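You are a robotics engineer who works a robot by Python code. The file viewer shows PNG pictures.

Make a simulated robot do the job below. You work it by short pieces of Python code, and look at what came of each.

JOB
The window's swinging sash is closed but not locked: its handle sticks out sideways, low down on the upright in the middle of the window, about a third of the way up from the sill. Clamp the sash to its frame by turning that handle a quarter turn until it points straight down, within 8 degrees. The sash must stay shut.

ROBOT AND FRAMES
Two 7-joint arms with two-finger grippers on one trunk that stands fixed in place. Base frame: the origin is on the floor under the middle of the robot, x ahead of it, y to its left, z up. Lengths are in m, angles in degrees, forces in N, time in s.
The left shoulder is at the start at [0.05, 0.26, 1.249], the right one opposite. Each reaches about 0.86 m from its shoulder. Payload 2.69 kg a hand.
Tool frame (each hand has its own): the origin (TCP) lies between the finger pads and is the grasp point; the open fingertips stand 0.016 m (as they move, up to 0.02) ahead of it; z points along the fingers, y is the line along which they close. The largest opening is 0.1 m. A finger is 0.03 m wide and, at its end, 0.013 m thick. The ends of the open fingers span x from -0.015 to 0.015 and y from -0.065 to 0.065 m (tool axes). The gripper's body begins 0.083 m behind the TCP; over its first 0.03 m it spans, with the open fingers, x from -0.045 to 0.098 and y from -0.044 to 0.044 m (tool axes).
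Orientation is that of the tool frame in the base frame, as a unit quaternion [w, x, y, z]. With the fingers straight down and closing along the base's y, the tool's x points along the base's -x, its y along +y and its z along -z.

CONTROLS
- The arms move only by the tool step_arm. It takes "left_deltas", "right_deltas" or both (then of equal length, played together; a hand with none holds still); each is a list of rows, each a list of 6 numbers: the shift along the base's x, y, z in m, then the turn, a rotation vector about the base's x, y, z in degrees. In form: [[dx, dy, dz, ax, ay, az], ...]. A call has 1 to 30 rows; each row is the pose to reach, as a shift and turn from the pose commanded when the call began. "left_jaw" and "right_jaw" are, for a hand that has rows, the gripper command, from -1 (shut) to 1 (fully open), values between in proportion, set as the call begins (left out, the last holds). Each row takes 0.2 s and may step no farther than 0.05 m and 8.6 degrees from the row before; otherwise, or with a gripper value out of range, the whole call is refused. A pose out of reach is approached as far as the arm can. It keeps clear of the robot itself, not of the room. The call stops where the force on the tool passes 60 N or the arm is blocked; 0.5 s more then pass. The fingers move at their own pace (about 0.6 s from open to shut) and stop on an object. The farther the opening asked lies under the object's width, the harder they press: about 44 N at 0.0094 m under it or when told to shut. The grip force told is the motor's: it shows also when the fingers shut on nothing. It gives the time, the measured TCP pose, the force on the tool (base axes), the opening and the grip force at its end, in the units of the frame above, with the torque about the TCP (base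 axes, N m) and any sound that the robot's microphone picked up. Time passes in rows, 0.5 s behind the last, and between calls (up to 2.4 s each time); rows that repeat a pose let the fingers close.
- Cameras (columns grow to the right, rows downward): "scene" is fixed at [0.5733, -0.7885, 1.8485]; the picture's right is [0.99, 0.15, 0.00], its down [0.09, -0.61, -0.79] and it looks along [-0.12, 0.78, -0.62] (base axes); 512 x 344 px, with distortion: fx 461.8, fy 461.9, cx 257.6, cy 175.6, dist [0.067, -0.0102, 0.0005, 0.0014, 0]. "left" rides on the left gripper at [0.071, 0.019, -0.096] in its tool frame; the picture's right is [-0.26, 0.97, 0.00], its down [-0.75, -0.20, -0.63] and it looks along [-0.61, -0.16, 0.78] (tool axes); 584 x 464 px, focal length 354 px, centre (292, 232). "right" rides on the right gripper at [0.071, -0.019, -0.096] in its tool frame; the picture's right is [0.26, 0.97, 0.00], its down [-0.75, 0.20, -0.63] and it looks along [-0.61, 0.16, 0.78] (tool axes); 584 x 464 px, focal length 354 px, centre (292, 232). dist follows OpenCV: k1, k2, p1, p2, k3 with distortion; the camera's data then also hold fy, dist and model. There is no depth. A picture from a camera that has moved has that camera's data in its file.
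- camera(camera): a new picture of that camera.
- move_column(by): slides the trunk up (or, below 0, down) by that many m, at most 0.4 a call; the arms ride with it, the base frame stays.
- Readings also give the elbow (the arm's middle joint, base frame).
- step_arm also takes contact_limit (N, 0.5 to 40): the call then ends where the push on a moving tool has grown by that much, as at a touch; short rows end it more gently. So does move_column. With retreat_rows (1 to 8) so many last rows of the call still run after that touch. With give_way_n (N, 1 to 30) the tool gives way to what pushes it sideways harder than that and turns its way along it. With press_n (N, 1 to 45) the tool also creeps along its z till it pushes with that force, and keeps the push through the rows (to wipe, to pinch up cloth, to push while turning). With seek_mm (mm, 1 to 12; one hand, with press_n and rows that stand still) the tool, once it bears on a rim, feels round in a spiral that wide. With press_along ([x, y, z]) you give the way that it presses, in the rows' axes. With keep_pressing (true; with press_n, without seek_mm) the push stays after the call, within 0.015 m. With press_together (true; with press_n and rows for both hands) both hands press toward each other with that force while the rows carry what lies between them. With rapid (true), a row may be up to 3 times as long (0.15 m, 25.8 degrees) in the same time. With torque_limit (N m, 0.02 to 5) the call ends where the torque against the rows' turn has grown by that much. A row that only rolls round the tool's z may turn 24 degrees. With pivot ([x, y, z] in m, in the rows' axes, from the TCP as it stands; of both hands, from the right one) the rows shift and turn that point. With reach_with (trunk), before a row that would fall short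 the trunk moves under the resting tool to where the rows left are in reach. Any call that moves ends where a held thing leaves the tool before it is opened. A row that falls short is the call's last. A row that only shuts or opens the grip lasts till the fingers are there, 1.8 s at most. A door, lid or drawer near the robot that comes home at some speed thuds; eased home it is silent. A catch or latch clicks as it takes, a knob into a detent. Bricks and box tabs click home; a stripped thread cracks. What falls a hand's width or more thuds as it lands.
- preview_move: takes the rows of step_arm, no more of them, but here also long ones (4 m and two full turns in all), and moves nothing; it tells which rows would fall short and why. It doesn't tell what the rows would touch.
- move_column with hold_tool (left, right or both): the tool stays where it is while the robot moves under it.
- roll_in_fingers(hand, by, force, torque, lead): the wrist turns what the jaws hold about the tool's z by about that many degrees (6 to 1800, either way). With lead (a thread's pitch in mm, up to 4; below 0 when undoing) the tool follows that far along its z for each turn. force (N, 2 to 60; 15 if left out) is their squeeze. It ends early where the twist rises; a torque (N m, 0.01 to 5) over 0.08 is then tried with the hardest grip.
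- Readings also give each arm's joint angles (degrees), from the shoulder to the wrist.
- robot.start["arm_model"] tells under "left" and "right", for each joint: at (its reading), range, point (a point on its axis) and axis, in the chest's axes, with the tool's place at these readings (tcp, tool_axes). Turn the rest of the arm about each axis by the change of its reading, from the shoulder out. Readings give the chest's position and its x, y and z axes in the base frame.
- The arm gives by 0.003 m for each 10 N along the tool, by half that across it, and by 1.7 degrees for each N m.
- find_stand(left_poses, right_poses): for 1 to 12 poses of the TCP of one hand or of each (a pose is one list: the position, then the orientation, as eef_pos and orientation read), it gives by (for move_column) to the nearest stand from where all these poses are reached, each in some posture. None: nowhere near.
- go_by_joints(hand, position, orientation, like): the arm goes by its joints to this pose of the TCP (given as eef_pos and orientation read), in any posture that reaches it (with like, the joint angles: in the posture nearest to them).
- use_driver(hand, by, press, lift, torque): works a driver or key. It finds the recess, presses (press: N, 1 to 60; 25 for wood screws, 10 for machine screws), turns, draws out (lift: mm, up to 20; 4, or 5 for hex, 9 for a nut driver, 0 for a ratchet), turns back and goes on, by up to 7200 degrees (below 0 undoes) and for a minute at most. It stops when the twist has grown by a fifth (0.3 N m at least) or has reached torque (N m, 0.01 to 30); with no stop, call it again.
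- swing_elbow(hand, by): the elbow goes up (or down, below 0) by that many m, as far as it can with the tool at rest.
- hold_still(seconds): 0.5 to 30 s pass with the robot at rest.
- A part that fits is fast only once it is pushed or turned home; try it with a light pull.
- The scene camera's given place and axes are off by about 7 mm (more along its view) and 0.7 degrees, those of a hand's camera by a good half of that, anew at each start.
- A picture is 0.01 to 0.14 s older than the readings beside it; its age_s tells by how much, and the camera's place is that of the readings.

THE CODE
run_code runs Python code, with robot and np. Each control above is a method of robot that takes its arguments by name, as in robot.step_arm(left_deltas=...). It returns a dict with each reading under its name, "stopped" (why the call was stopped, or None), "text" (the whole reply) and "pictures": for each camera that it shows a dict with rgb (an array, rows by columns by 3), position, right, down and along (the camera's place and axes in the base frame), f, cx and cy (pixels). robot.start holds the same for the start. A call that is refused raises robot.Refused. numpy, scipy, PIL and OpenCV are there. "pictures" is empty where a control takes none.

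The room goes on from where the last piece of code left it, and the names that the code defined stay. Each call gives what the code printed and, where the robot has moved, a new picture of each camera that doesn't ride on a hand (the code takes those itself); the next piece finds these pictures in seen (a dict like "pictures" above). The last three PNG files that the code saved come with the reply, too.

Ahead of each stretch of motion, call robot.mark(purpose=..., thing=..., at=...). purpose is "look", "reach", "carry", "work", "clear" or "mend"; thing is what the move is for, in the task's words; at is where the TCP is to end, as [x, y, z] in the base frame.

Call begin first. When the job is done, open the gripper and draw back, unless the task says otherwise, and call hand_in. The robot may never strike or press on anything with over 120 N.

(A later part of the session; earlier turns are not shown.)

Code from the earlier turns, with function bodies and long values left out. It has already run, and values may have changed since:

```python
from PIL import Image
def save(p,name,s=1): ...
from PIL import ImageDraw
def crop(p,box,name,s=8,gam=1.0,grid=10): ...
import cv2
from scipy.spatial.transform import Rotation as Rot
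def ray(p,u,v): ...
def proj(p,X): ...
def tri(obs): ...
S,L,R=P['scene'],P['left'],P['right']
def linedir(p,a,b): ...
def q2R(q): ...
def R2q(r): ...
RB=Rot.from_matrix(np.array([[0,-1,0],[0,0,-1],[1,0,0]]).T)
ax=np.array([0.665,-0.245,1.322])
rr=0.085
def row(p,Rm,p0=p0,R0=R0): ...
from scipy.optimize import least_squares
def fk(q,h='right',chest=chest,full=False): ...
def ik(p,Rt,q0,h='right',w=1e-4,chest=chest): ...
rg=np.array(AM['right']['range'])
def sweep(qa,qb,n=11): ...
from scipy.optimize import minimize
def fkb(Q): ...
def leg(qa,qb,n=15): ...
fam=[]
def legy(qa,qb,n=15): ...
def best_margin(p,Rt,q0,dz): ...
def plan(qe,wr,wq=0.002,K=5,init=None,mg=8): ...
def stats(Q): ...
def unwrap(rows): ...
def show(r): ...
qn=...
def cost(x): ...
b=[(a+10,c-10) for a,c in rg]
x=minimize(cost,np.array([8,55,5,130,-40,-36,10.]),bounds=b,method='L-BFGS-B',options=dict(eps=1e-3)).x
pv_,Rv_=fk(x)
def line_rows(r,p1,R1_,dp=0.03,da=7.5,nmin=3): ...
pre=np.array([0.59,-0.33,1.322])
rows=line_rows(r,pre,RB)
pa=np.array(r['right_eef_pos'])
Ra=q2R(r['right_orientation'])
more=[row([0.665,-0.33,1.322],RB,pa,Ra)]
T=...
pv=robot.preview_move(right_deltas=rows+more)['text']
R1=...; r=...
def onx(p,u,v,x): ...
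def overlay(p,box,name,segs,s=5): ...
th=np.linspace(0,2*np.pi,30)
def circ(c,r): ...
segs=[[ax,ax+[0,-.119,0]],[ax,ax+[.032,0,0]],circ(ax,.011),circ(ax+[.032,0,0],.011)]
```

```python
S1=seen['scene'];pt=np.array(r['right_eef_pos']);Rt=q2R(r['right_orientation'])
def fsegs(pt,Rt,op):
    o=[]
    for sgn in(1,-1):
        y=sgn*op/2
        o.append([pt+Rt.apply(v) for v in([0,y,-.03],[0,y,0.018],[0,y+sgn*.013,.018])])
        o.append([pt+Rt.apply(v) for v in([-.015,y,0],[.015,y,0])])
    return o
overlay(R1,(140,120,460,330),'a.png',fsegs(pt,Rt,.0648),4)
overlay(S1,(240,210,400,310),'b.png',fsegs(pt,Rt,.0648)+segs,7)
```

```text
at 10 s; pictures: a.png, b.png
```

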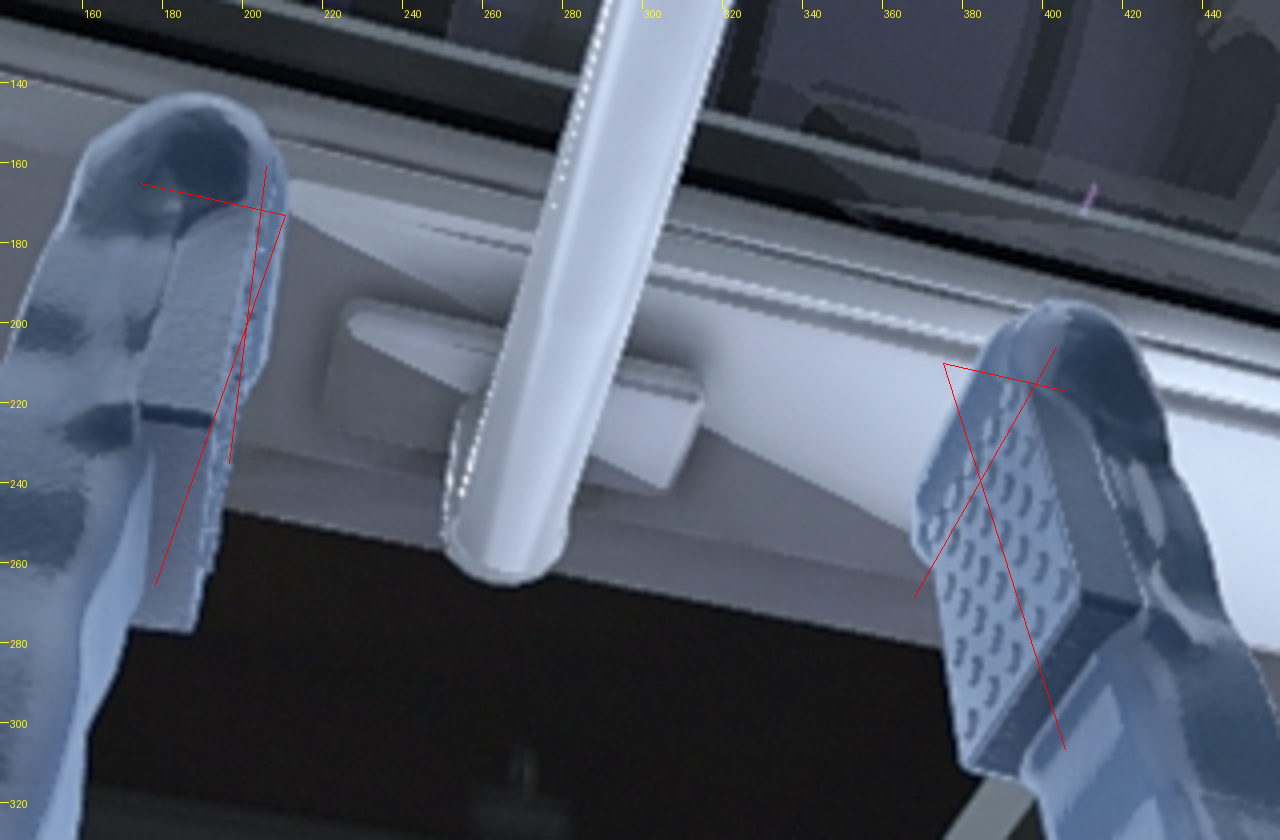

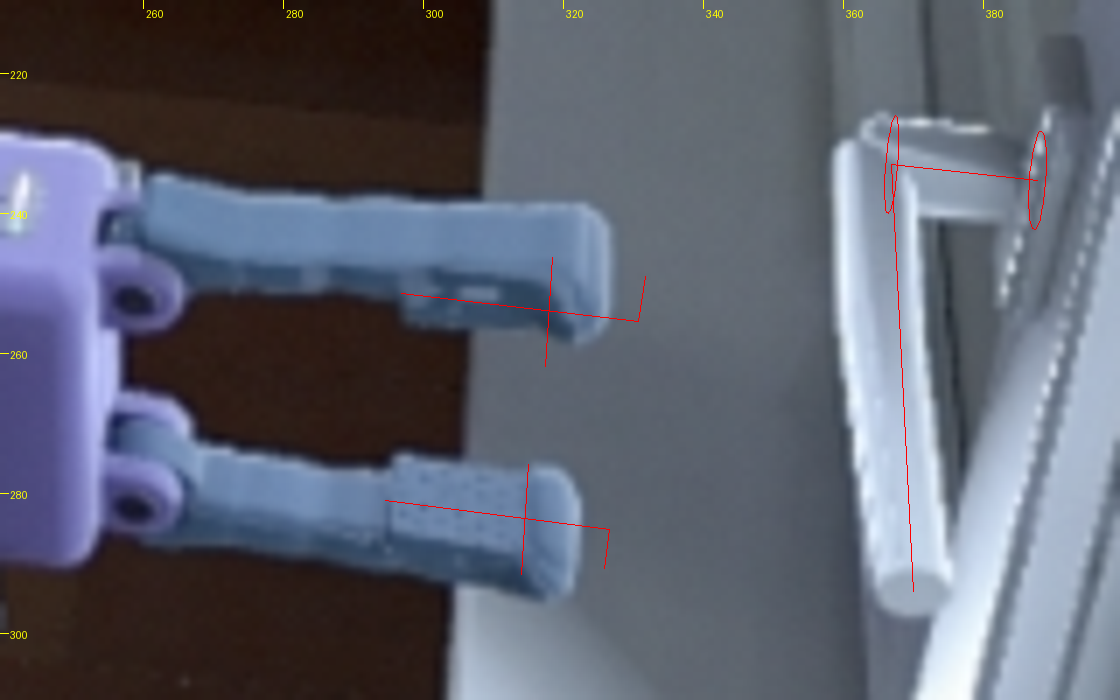

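```python
g=np.array([0.674,-0.329,1.3175])
robot.mark(purpose='reach',thing='window handle',at=g.tolist())
r=robot.step_arm(right_deltas=line_rows(r,g,RB,dp=0.02));show(r)
R2=robot.camera(camera='right')['pictures']['right'];save(R2,'r2.png',2)
```

```text
{'stopped': None, 'time': 11.9, 'right_eef_pos': [0.672, -0.3299, 1.3191], 'right_orientation': [0.499, -0.501, 0.501, -0.499], 'right_wrist_force': [-0.2, 0.1, 0.8], 'right_torque': [0.0, -0.02, 0.0], 'right_opening': 0.0648, 'right_gripper_force': 0.0, 'right_joint angles': [64.8, 52.0, -43.6, 104.4, 16.9, -50.6, -38.1], 'right_elbow': [0.2502, -0.5118, 1.1736], "right joints allow a turn about the tool's z of": [240.0, -200.0], 'trunk travel left (down, up)': [-0.307, 0.015], 'chest position': [-0.0003, -0.0003, 1.2477], 'chest axes': [[1.0, 0.0, 0.0], [0.0, 1.0, 0.0], [0.0, 0.0, 1.0]]}
at 12 s; pictures: scene, r2.png
```

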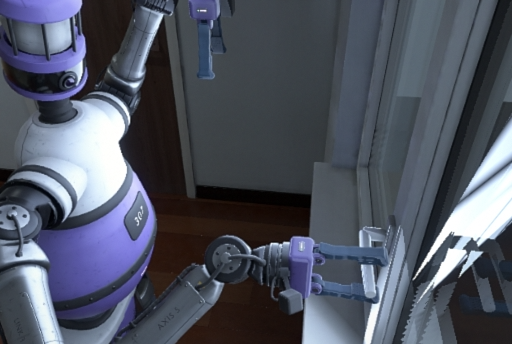

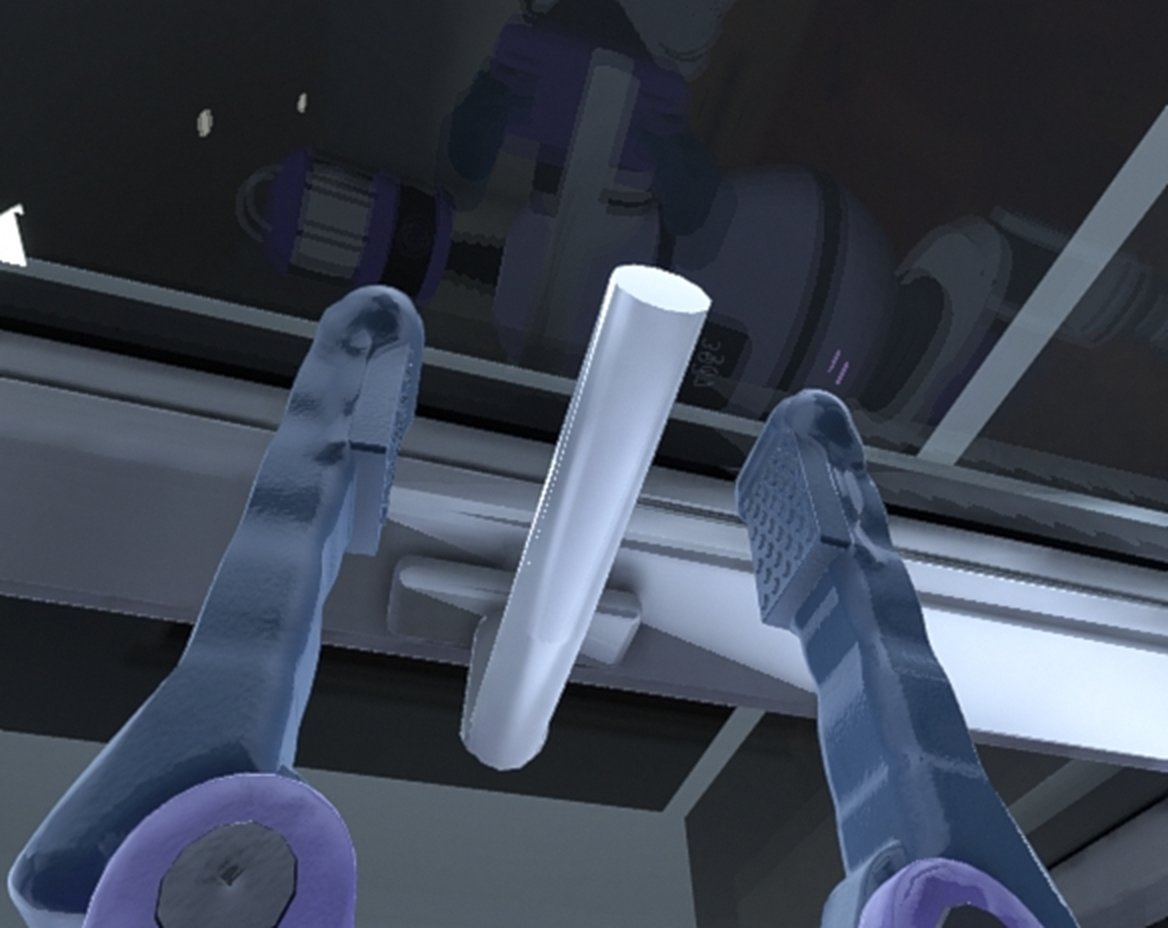

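```python
print(R2['position'])
print('tip',tri([(R1,321,70),(R2,331,144.5)]))
for a,b_ in (((227,197),(199.5,281)),((315,218),(320,306)),((307,243),(307,332)),((221,227),(194,316))):
    print('rose',tri([(R1,*a),(R2,*b_)]))
print('neck end',tri([(R1,266,254),(R2,252,369)]))
ax=np.array([0.668,-0.244,1.3172])
segs=[[ax,ax+[0,-.118,0]],[ax,ax+[.032,0,0]],circ(ax,.01),circ(ax+[.032,0,0],.01),[ax+[.032,a*.0135,c*.033] for a,c in((1,1),(1,-1),(-1,-1),(-1,1),(1,1))]]
pt=np.array(r['right_eef_pos']);Rt=q2R(r['right_orientation'])
overlay(R2,(150,110,450,400),'a.png',segs+fsegs(pt,Rt,.0648),4)
crop(seen['scene'],(300,200,430,320),'b.png',7)
```

```text
[ 0.5759 -0.4018  1.3396]
tip (array([ 0.6755, -0.3597,  1.3159]), [0.0, 0.0])
rose (array([ 0.708 , -0.2528,  1.3503]), [0.0007, 0.0007])
rose (array([ 0.7041, -0.2539,  1.2836]), [0.0002, 0.0002])
rose (array([ 0.7044, -0.2284,  1.2829]), [0.0006, 0.0006])
rose (array([ 0.7034, -0.2279,  1.3503]), [0.0005, 0.0005])
neck end (array([ 0.6679, -0.2421,  1.3166]), [0.0002, 0.0002])
at 12 s; pictures: a.png, b.png
```

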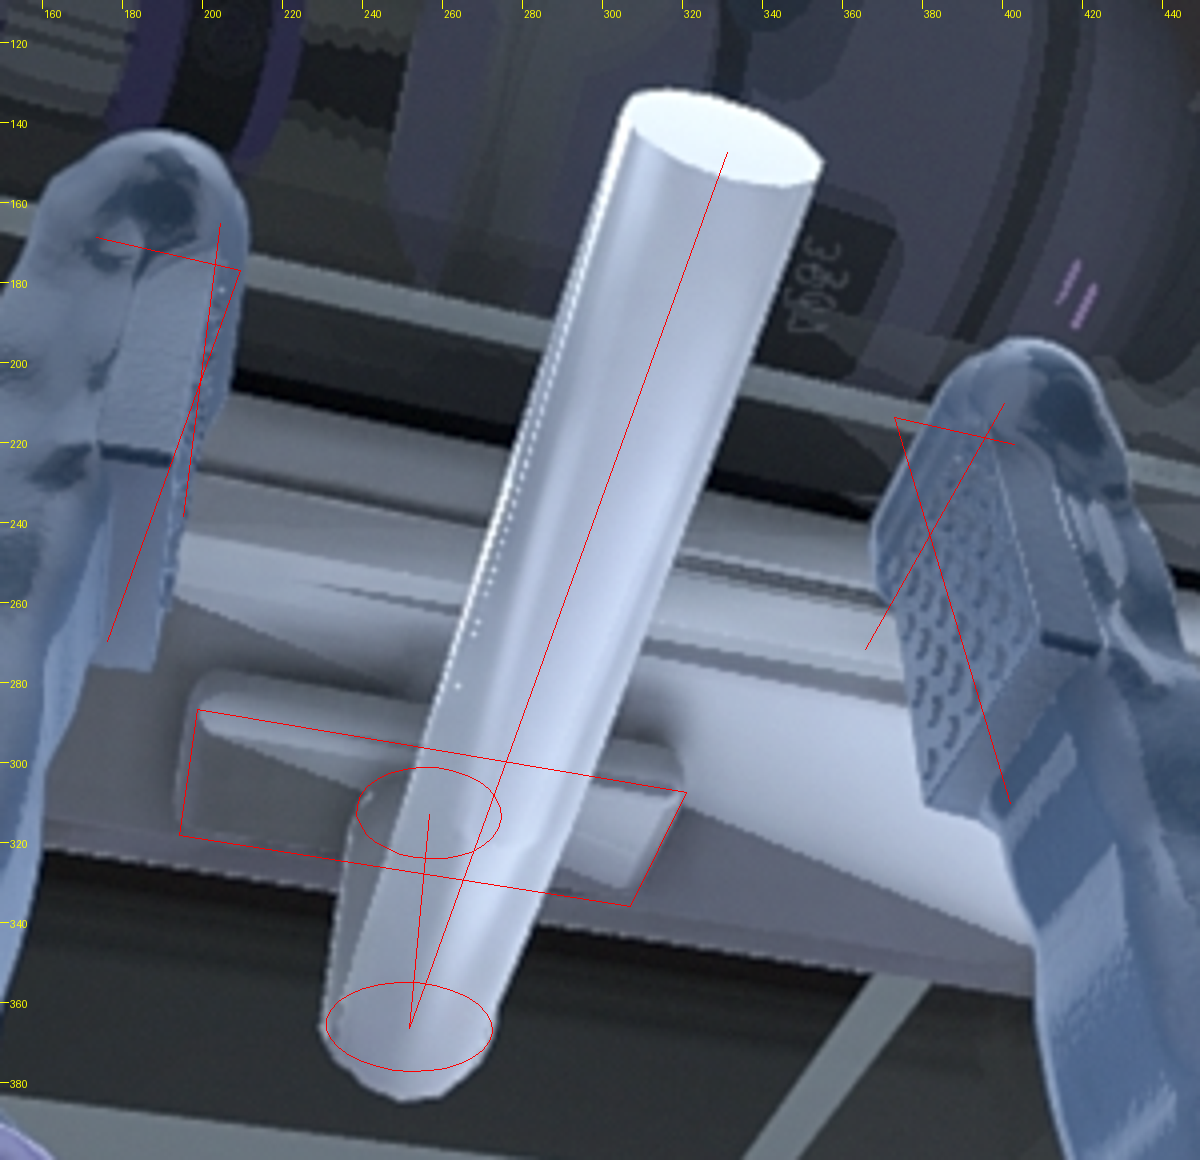

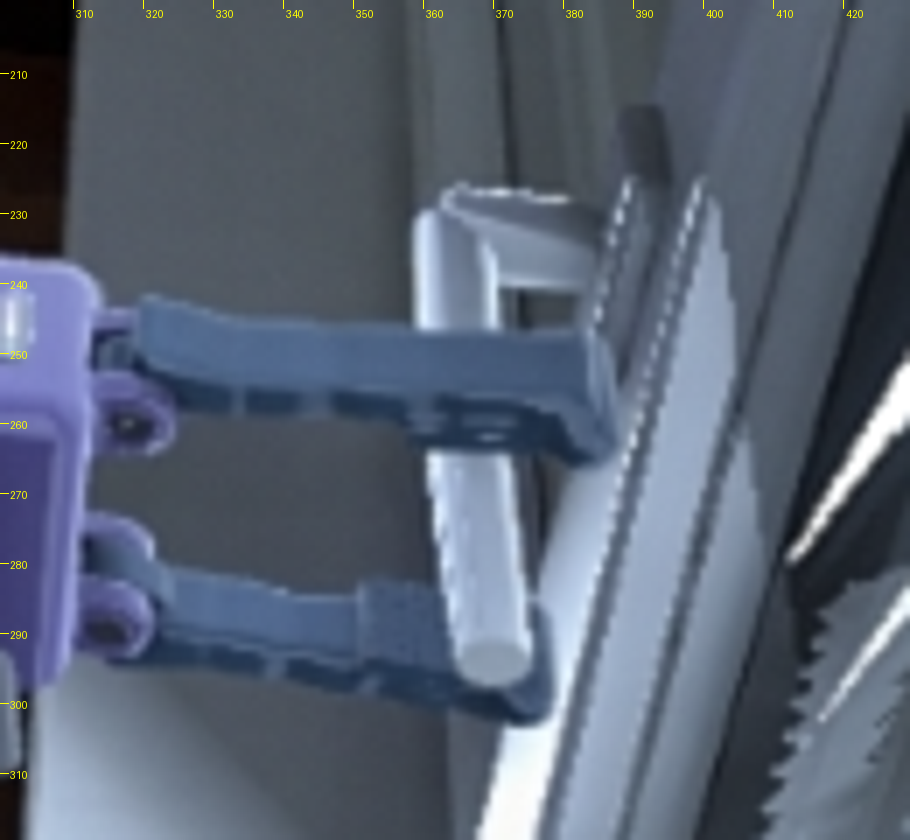

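```python
robot.mark(purpose='reach',thing='window handle',at=g.tolist())
r=robot.step_arm(right_deltas=[[0,0,0,0,0,0]],right_jaw=-1);show(r)
R3=robot.camera(camera='right')['pictures']['right'];save(R3,'r3.png',2)
```

```text
{'stopped': None, 'time': 13.2, 'right_eef_pos': [0.6726, -0.3298, 1.3179], 'right_orientation': [0.499, -0.501, 0.501, -0.498], 'right_wrist_force': [-0.4, 0.0, -0.5], 'right_mean force': [-0.35, 0.31, 0.05], 'right_torque': [-0.01, 0.07, 0.01], 'right_opening': 0.0094, 'right_gripper_force': 43.9, 'right_joint angles': [64.7, 52.0, -43.7, 104.5, 16.9, -50.7, -38.0], 'right_elbow': [0.2493, -0.5114, 1.1679], "right joints allow a turn about the tool's z of": [240.0, -200.0], 'trunk travel left (down, up)': [-0.307, 0.015], 'chest position': [-0.0001, -0.0003, 1.2477], 'chest axes': [[1.0, 0.0, -0.0003], [0.0, 1.0, 0.0], [0.0003, 0.0, 1.0]]}
at 13 s; pictures: scene, r3.png
```

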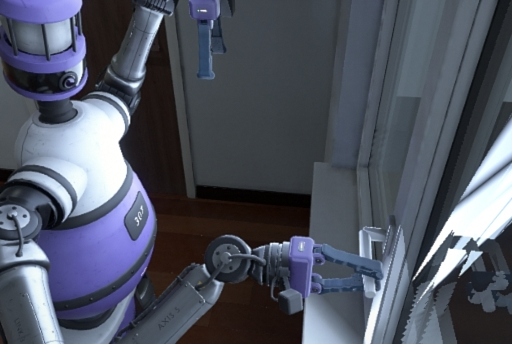

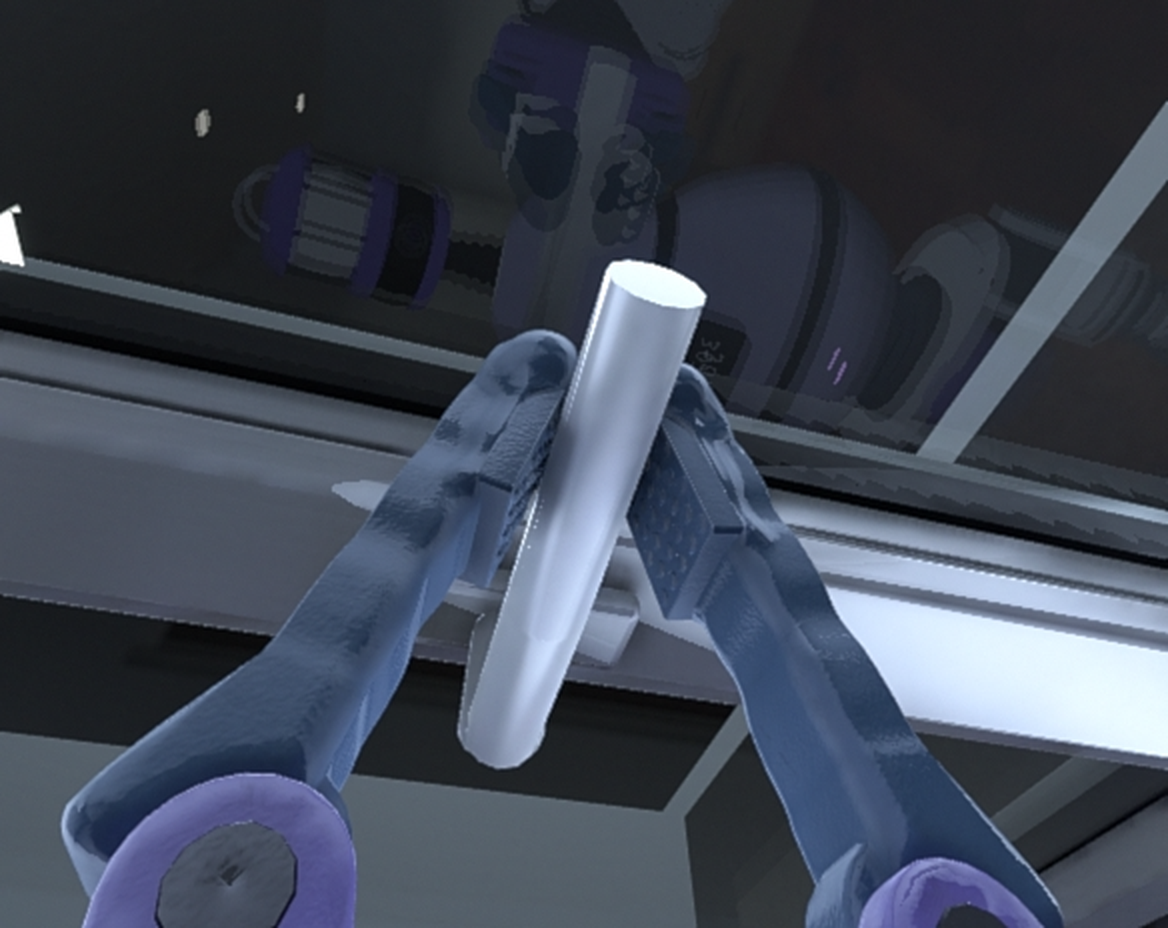

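```python
w=np.r_[.5,np.ones(16),.6,.4];ang=np.cumsum(w)/w.sum()*90
piv=[0,0.0865,-0.0005]
robot.mark(purpose='work',thing='window handle',at=[0.674,-0.243,1.2305])
r=robot.step_arm(right_deltas=[[0,0,0,float(a),0,0] for a in ang],pivot=piv,contact_limit=40);print(r['text'])
R4=robot.camera(camera='right')['pictures']['right'];save(R4,'r4.png',2)
```

```text
time: 16.5
left_eef_pos: [0.375, 0.0134, 1.4885]
left_orientation: [0.001, 0.001, 1.0, 0.001]
left_wrist_force: [0.5, -0.4, 0.1]
left_torque: [-0.02, -0.02, 0.0]
left_opening: 0.0999
left_gripper_force: 0.0
left_joint angles: [152.7, -0.2, -109.4, 51.5, -28.7, 115.5, -124.9]
left_elbow: [0.2092, 0.2398, 1.537]
right_eef_pos: [0.6705, -0.3217, 1.2876]
right_orientation: [0.634, -0.315, 0.615, -0.347]
right_wrist_force: [-4.2, -1.0, 1.3]
right_torque: [-0.93, 0.0, -0.13]
right_opening: 0.0128
right_gripper_force: 43.8
right_joint angles: [51.4, 44.3, -31.5, 106.3, 6.6, -50.4, -8.1]
right_elbow: [0.2496, -0.4841, 1.1104]
right joints allow a turn about the tool's z of: [180.0, -240.0]
trunk travel left (down, up): [-0.307, 0.016]
chest position: [-0.001, -0.0016, 1.2486]
chest axes: [[1.0, 0.0, 0.0011], [0.0, 1.0, 0.0002], [-0.0011, -0.0002, 1.0]]
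stopped in row 9 (right hand): the force on the tool changed by as much as was asked; the commanded pose now lies on the row's line, as far along as the tool got
at 16 s; pictures: scene, r4.png
```

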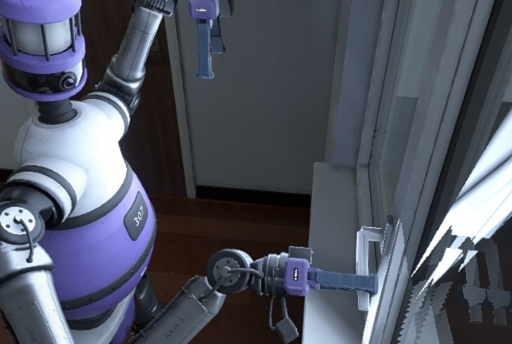

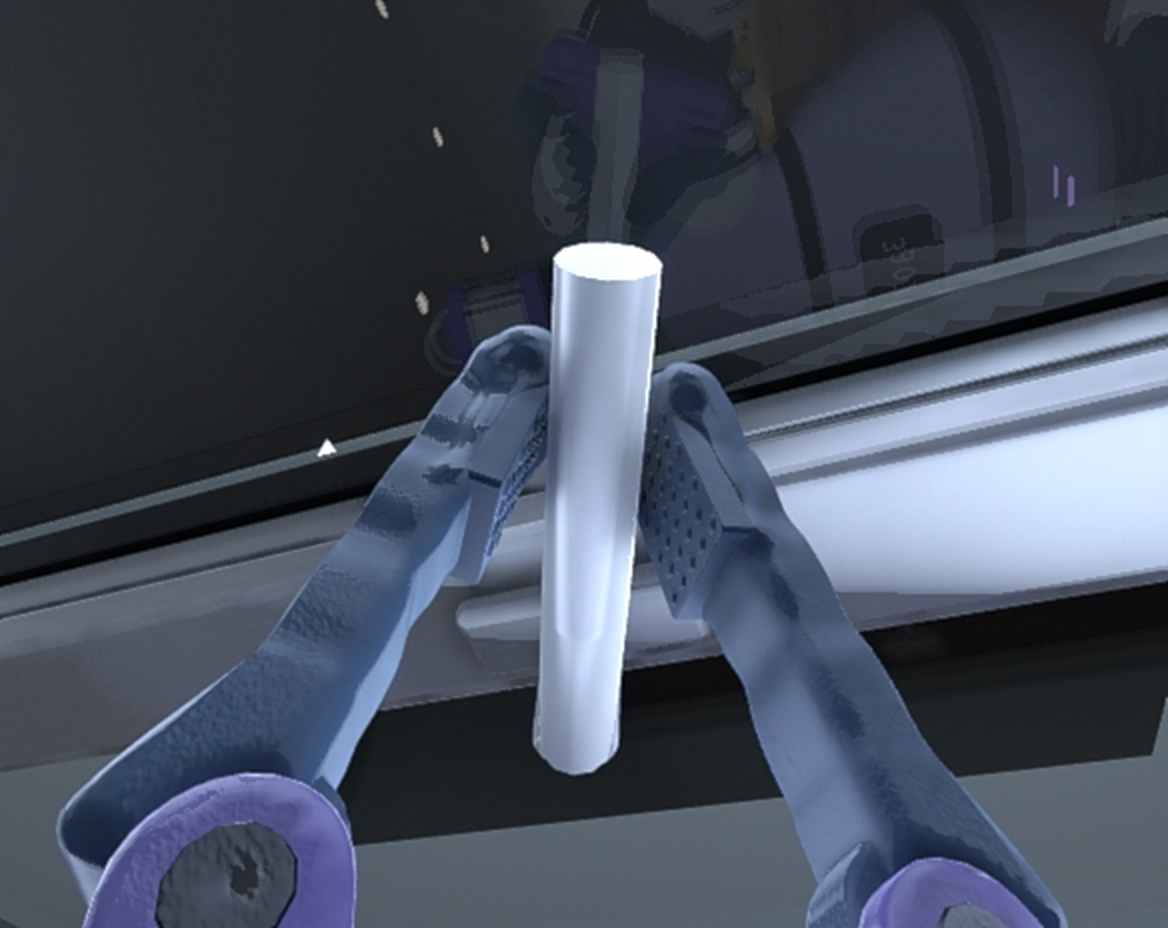

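```python
S4=seen['scene']
pt=np.array(r['right_eef_pos']);Rt=q2R(r['right_orientation']);print((Rt*RB.inv()).as_rotvec(degrees=True))
for nm,p,tp,nk in(('R2',R2,(331,144.5),(252,369)),('R3',R3,(328.5,142),(250,367)),('R4',R4,(303.5,130),(288,370))):
    a=onx(p,*tp,.669);b_=onx(p,*nk,.669);d=a-b_;print(nm,a,b_,np.degrees(np.arctan2(-d[2],-d[1])),np.linalg.norm(d))
crop(S,(340,120,480,340),'a.png',5,.7);crop(S4,(340,120,480,340),'b.png',5,.7)
A=Image.open('a.png');B=Image.open('b.png');C=Image.new('RGB',(A.width*2,A.height));C.paste(A,(0,0));C.paste(B,(A.width,0));C.save('c.png')
import os;os.remove('a.png');os.remove('b.png')
g0=cv2.cvtColor(np.asarray(S['rgb']).astype(np.uint8),cv2.COLOR_RGB2GRAY).astype(np.float32);g4=cv2.cvtColor(np.asarray(S4['rgb']).astype(np.uint8),cv2.COLOR_RGB2GRAY).astype(np.float32)
for nm,(x0,y0,x1,y1) in dict(sash=(430,20,500,110),frame=(340,20,410,150)).items():
    W=np.eye(2,3,dtype=np.float32);cc,W=cv2.findTransformECC(g0[y0:y1,x0:x1],g4[y0:y1,x0:x1],W,cv2.MOTION_TRANSLATION);print(nm,W[:,2],cc)
Image.fromarray(np.clip(128+3*(g4*g0.mean()/g4.mean()-g0),0,255).astype(np.uint8)).resize((1024,688)).save('d.png')
```

```text
[34.1427 -2.9664 -0.7561]
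R2 [ 0.669  -0.3625  1.3174] [ 0.669  -0.2401  1.3165] -0.4179424415660173 0.12234077695930815
R3 [ 0.669  -0.3624  1.3166] [ 0.669  -0.2424  1.3163] -0.12312132160557004 0.11999423656785381
R4 [ 0.669  -0.3525  1.2735] [ 0.669  -0.237   1.3192] 21.59101541303807 0.12421455633992975
sash [-3.1136 -0.2961] 0.9878287118860976
frame [ 0.0275 -0.1833] 0.9790946996923077
at 16 s; pictures: c.png, d.png
```

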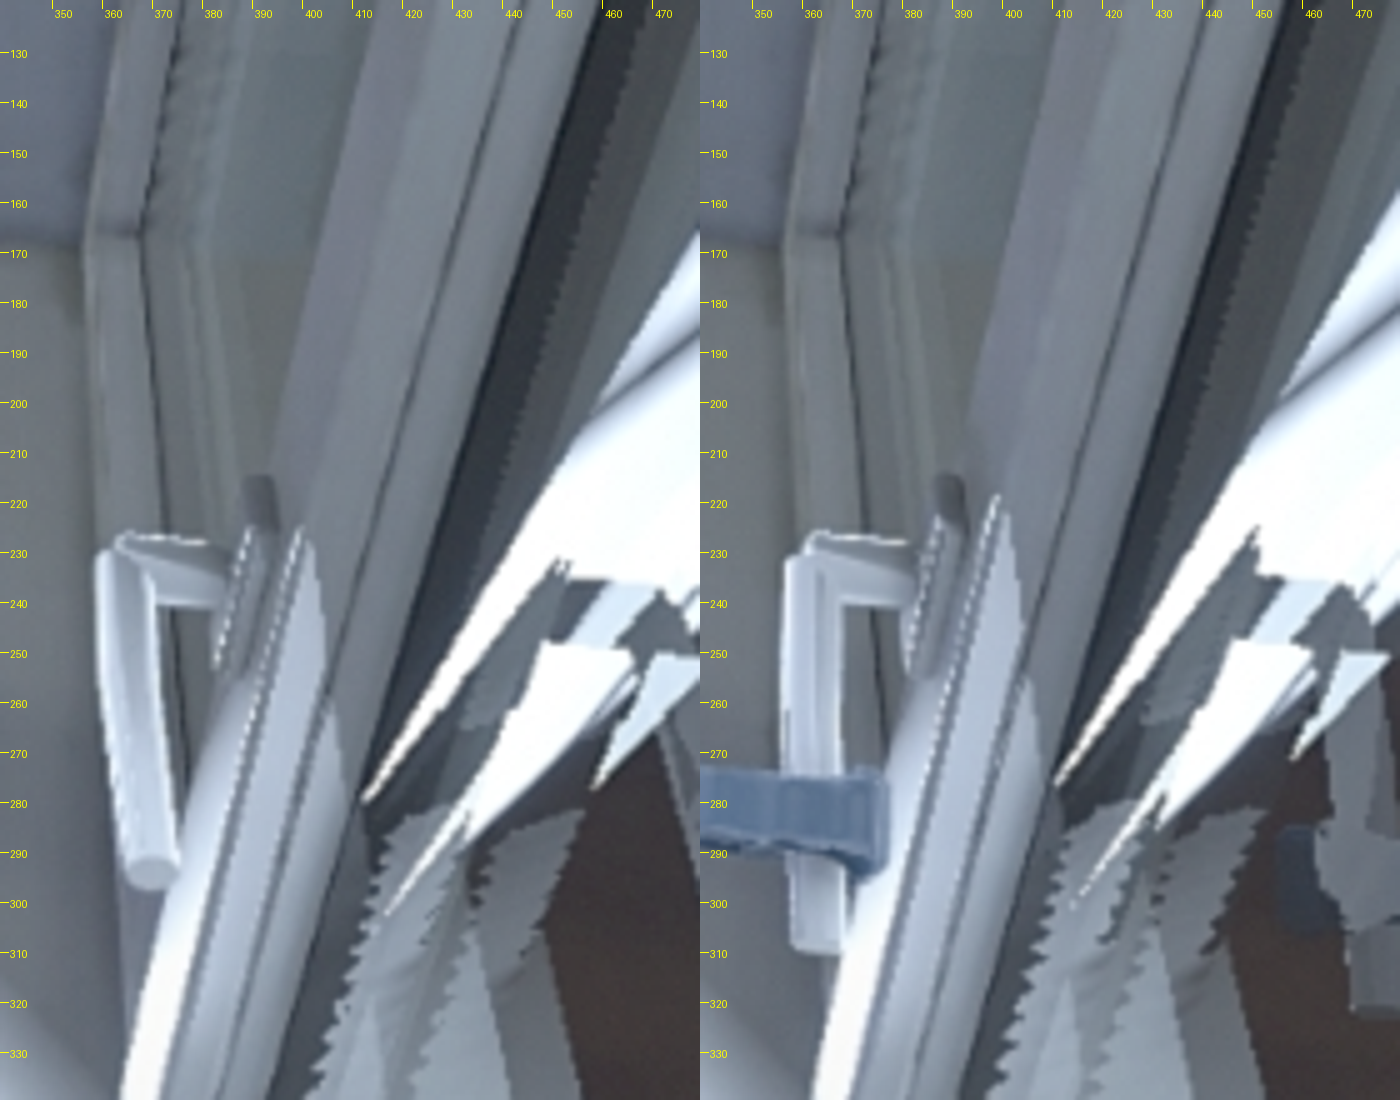

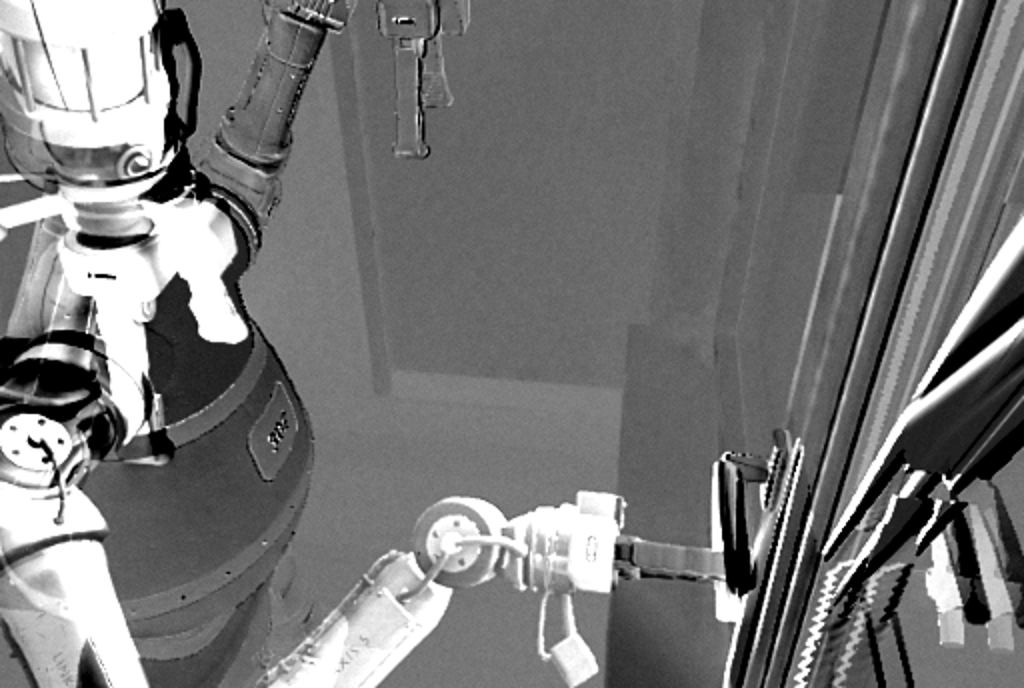

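```python
def sash(p):
    g=cv2.cvtColor(np.asarray(p['rgb']).astype(np.uint8),cv2.COLOR_RGB2GRAY).astype(np.float32);x0,y0,x1,y1=430,20,500,110
    W=np.eye(2,3,dtype=np.float32);cc,W=cv2.findTransformECC(g0[y0:y1,x0:x1],g[y0:y1,x0:x1],W,cv2.MOTION_TRANSLATION);return W[0,2]+0.3*W[1,2]
pvt=np.array([0.6705,-0.2425,1.3168])
def state(r):
    pt=np.array(r['right_eef_pos']);Rt=q2R(r['right_orientation']);d=pt-pvt
    print('arc angle',np.degrees(np.arctan2(-d[2],-d[1])).round(1),'radius',np.hypot(d[1],d[2]).round(4),'hand',(Rt*RB.inv()).as_rotvec(degrees=True));return pt,Rt
T=Rot.from_euler('x',15,degrees=True);tg=pvt+T.apply([0,-.0855,0])
d=np.array(row(tg,T*RB,pt,Rt));d[3]-=1.6
rows=[(d*s).tolist() for s in(.3,.65,1,1,1)]
robot.mark(purpose='mend',thing='window handle',at=(tg+[.005,0,0]).tolist())
r=robot.step_arm(right_deltas=rows,press_n=20,keep_pressing=True);show(r);pt,Rt=state(r)
print([l for l in r['text'].split('\n') if not l.startswith(('left','right_','chest'))])
print('sash px',sash(robot.camera(camera='scene')['pictures']['scene']),'before',sash(S4))
R5=robot.camera(camera='right')['pictures']['right'];save(R5,'r5.png',2)
```

```text
{'stopped': None, 'time': 17.7, 'right_eef_pos': [0.6773, -0.3215, 1.2899], 'right_orientation': [0.565, -0.426, 0.572, -0.414], 'right_wrist_force': [-14.8, 6.0, -5.4], 'right_mean force': [-12.06, 5.64, -5.05], 'right_still pressing with': 20, 'right_torque': [1.0, 0.1, -0.17], 'right_opening': 0.0074, 'right_gripper_force': 43.4, 'right_joint angles': [58.4, 48.7, -39.4, 104.3, 13.8, -50.1, -23.0], 'right_elbow': [0.2518, -0.4978, 1.1429], "right joints allow a turn about the tool's z of": [220.0, -220.0], 'trunk travel left (down, up)': [-0.307, 0.016], 'chest position': [-0.0014, -0.0012, 1.2488], 'chest axes': [[1.0, 0.0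, 0.0016], [0.0, 1.0, -0.0002], [-0.0016, 0.0002, 1.0]]}
arc angle 18.8 radius 0.0835 hand [17.0865  1.0931  0.2877]
['time: 17.7', "right joints allow a turn about the tool's z of: [220.0, -220.0]", 'trunk travel left (down, up): [-0.307, 0.016]']
sash px -0.03028253 before -3.202432
at 18 s; pictures: scene, r5.png
```

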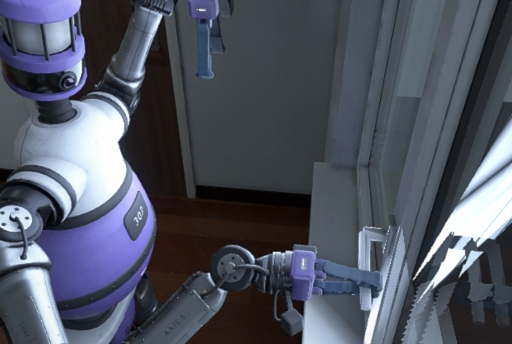

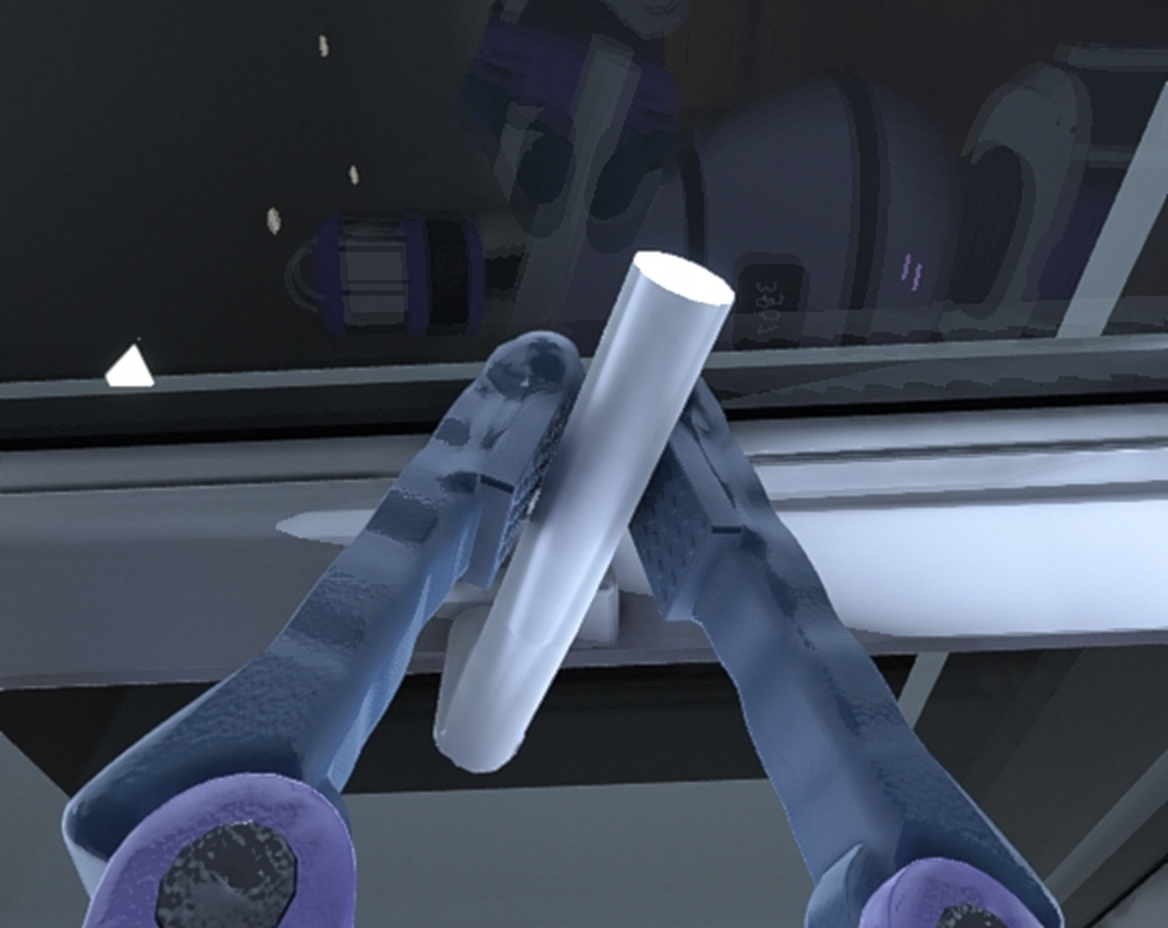

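```python
piv=(T.apply([0,.0855,0])).tolist()
w=np.r_[.5,np.ones(16),.6,.4];ang=np.cumsum(w)/w.sum()*75
robot.mark(purpose='work',thing='window handle',at=[0.678,-0.243,1.2315])
r=robot.step_arm(right_deltas=[[0,0,0,float(a),0,0] for a in ang],pivot=piv,contact_limit=40,press_n=20,keep_pressing=True);show(r);pt,Rt=state(r)
print([l for l in r['text'].split('\n') if not l.startswith(('left','right_','chest'))])
print('sash px',sash(robot.camera(camera='scene')['pictures']['scene']))
R6=robot.camera(camera='right')['pictures']['right'];save(R6,'r6.png',2)
```

```text
{'stopped': None, 'time': 22.9, 'right_eef_pos': [0.6788, -0.2543, 1.2359], 'right_orientation': [0.71, -0.012, 0.704, -0.016], 'right_wrist_force': [-20.3, -19.5, 5.0], 'right_still pressing with': 20, 'right_torque': [-1.22, 0.09, 0.05], 'right_opening': 0.0063, 'right_gripper_force': 43.3, 'right_joint angles': [39.5, 17.6, -16.5, 104.9, -3.2, -52.3, 23.3], 'right_elbow': [0.2598, -0.3555, 1.0135], "right joints allow a turn about the tool's z of": [60.0, -300.0], 'trunk travel left (down, up)': [-0.307, 0.016], 'chest position': [-0.0039, -0.003, 1.2487], 'chest axes': [[1.0, -0.0001, 0.0038], [0.0001, 1.0, 0.0024], [-0.0038, -0.0024, 1.0]]}
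arc angle 81.7 radius 0.0818 hand [87.7303 -0.633   0.1266]
['time: 22.9', "right joints allow a turn about the tool's z of: [60.0, -300.0]", 'trunk travel left (down, up): [-0.307, 0.016]']
sash px -0.0049024746
at 23 s; pictures: scene, r6.png
```

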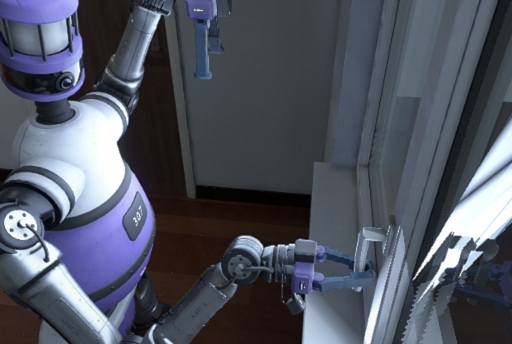

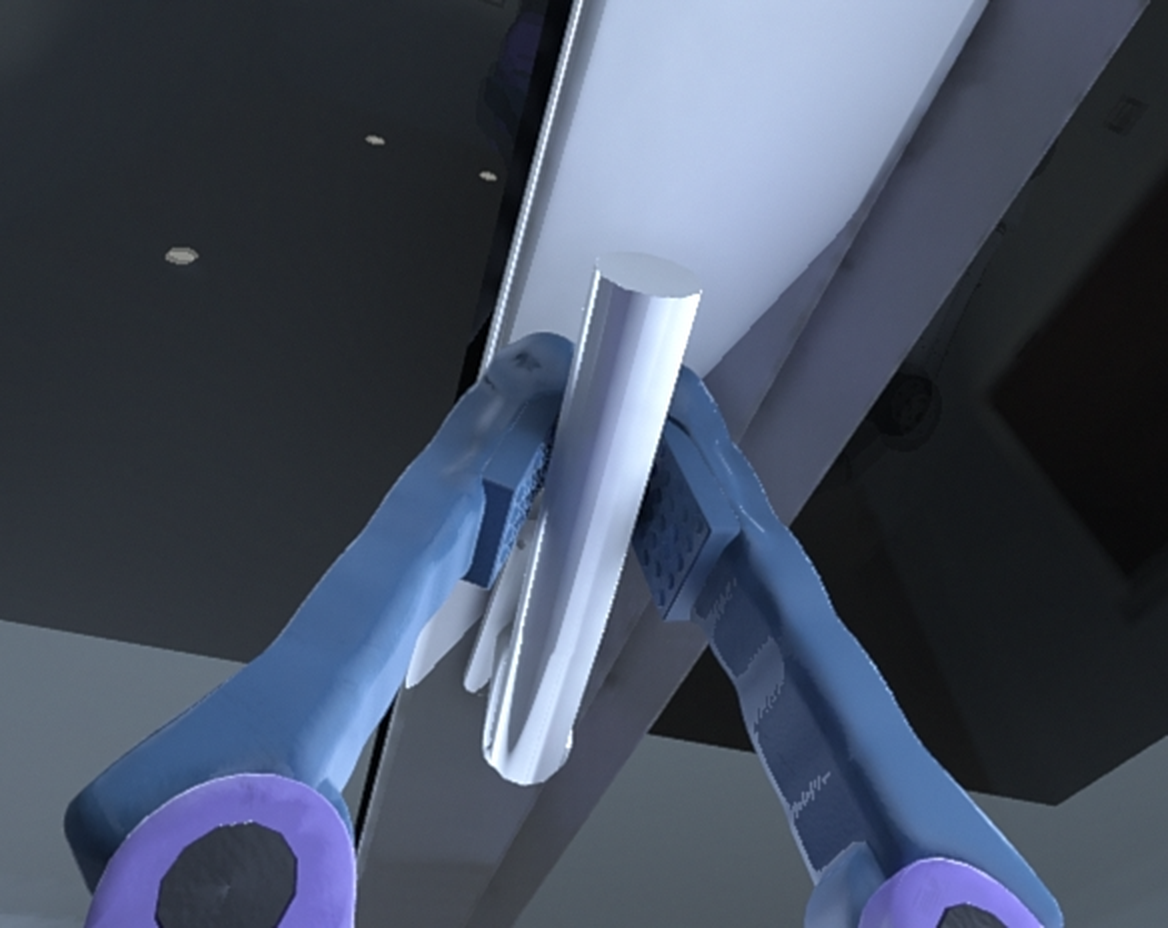

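```python
def lever(p,tp,nk,x=.671):
    a=onx(p,*tp,x);b_=onx(p,*nk,x);d=a-b_;print(a,b_,'angle',np.degrees(np.arctan2(-d[2],-d[1])).round(1),np.linalg.norm(d).round(4))
lever(R6,(324.5,137),(263.5,375))
lever(R6,(289,1),(178,430),.715)
lever(R6,(492,1),(345,225),.715)
```

```text
[ 0.671  -0.2562  1.2027] [ 0.671  -0.2413  1.3256] angle 83.1 0.1238
[ 0.715  -0.2732  1.1815] [ 0.715  -0.2736  1.5218] angle 90.1 0.3403
[ 0.715  -0.2126  1.1626] [ 0.715  -0.2218  1.2591] angle 95.4 0.097
at 23 s; pictures: none, as the robot has not moved
```

```python
robot.mark(purpose='work',thing='window handle',at=[0.678,-0.243,1.234])
r=robot.step_arm(right_deltas=[[0,0,0,a,0,0] for a in(2,4.5,6.3,7.2)],pivot=[0,0,.0855],contact_limit=20,press_n=15);show(r);pt,Rt=state(r)
print([l for l in r['text'].split('\n') if not l.startswith(('left','right_','chest'))])
print('sash px',sash(robot.camera(camera='scene')['pictures']['scene']))
R7=robot.camera(camera='right')['pictures']['right'];save(R7,'r7.png',2)
```

```text
{'stopped': None, 'time': 24.2, 'right_eef_pos': [0.68, -0.2439, 1.2357], 'right_orientation': [0.71, 0.027, 0.703, 0.025], 'right_wrist_force': [-13.9, -22.0, 6.3], 'right_torque': [-1.53, 0.07, 0.07], 'right_opening': 0.0063, 'right_gripper_force': 43.8, 'right_joint angles': [38.8, 14.0, -14.9, 105.0, -4.2, -52.4, 26.8], 'right_elbow': [0.2659, -0.3338, 1.0103], "right joints allow a turn about the tool's z of": [50.0, -310.0], 'trunk travel left (down, up)': [-0.307, 0.016], 'chest position': [-0.0024, -0.002, 1.2481], 'chest axes': [[1.0, 0.0, 0.0028], [0.0, 1.0, 0.0028], [-0.0028, -0.0028, 1.0]], 'heard': 'thud'}
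arc angle 89.0 radius 0.0811 hand [94.2143 -0.5788  0.3216]
['time: 24.2', "right joints allow a turn about the tool's z of: [50.0, -310.0]", 'trunk travel left (down, up): [-0.307, 0.016]', 'heard: thud']
sash px -0.0036879256
at 24 s; pictures: scene, r7.png
```

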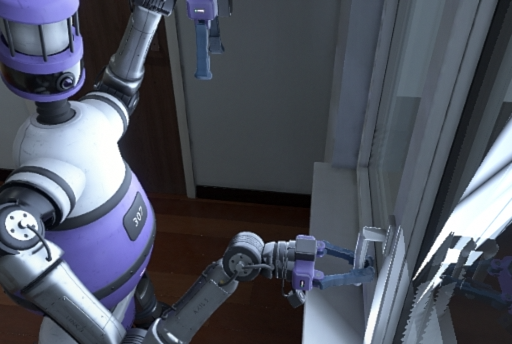

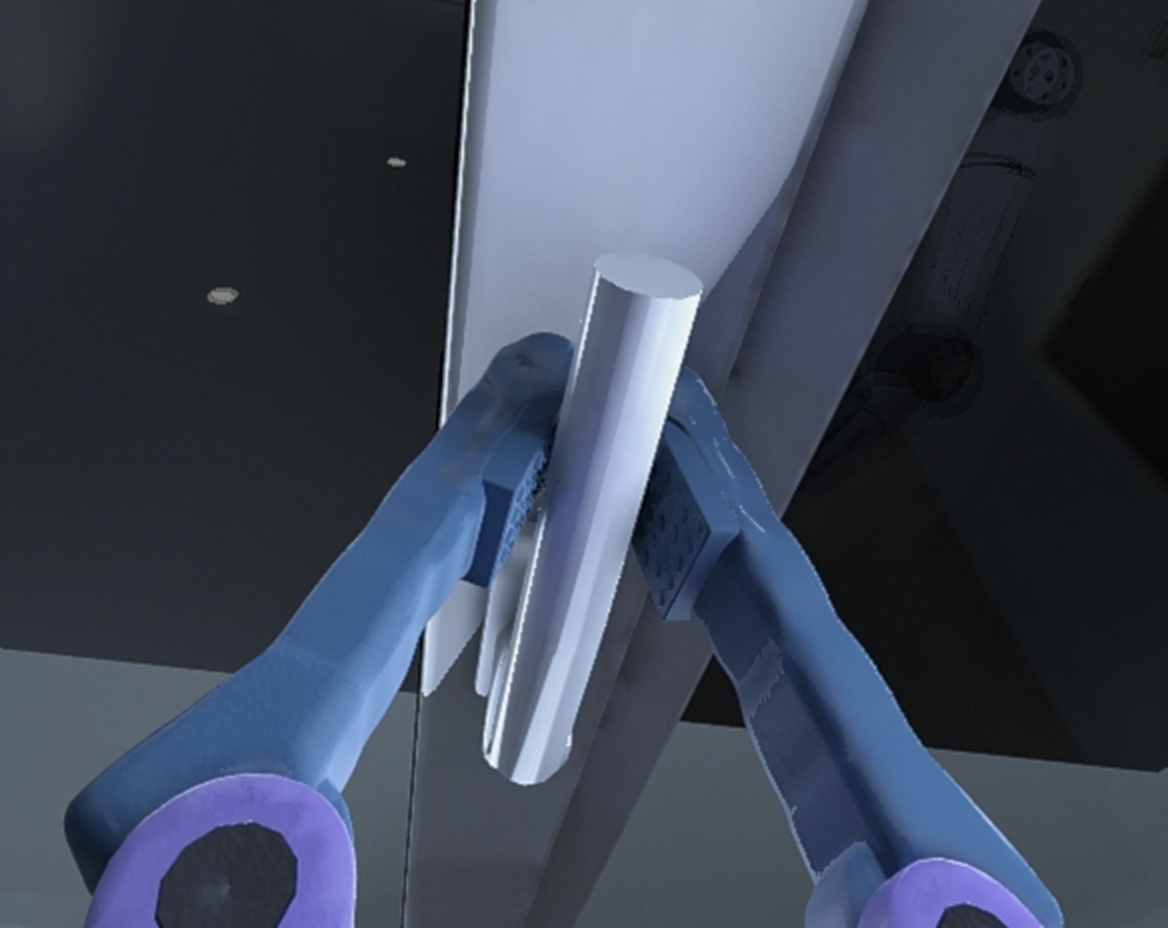

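```python
lever(R7,(324.5,137.5),(263,375))
rows=[[-.004,-.006,0,-3,0,0],[-.007,-.010,0,-6,0,0],[-.009,-.011,0,-7,0,0]]+[[-x,-.011,0,-7,0,0] for x in(.02,.045,.075,.105,.13,.14)]
pv=robot.preview_move(right_deltas=rows)['text'];print(pv)
if 'fall short' not in pv:
    robot.mark(purpose='clear',thing='window handle',at=[0.546,-0.243,1.233])
    r=robot.step_arm(right_deltas=rows,right_jaw=1);show(r)
    S8=robot.camera(camera='scene')['pictures']['scene'];print('sash px',sash(S8))
    R8=robot.camera(camera='right')['pictures']['right'];save(R8,'r8.png',2)
    L8=robot.camera(camera='left')['pictures']['left'];save(L8,'l8.png',2)
```

```text
[ 0.671  -0.2413  1.2022] [ 0.671  -0.241   1.3271] angle 89.9 0.1249
every row is in reach
{'stopped': None, 'time': 26.9, 'right_eef_pos': [0.5483, -0.242, 1.2295], 'right_orientation': [0.707, -0.002, 0.708, 0.005], 'right_wrist_force': [0.1, 0.3, 0.5], 'right_torque': [-0.02, 0.03, -0.01], 'right_opening': 0.1, 'right_gripper_force': 0.0, 'right_joint angles': [24.6, 20.0, -13.7, 133.4, -4.2, -66.4, 25.6], 'right_elbow': [0.1948, -0.369, 0.9731], "right joints allow a turn about the tool's z of": [50.0, -300.0], 'trunk travel left (down, up)': [-0.307, 0.016], 'chest position': [0.0012, -0.0002, 1.2492], 'chest axes': [[1.0, 0.0, 0.0], [0.0, 1.0, 0.0], [0.0, 0.0, 1.0]]}
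sash px 0.0045469813
at 27 s; pictures: scene, r8.png, l8.png
```

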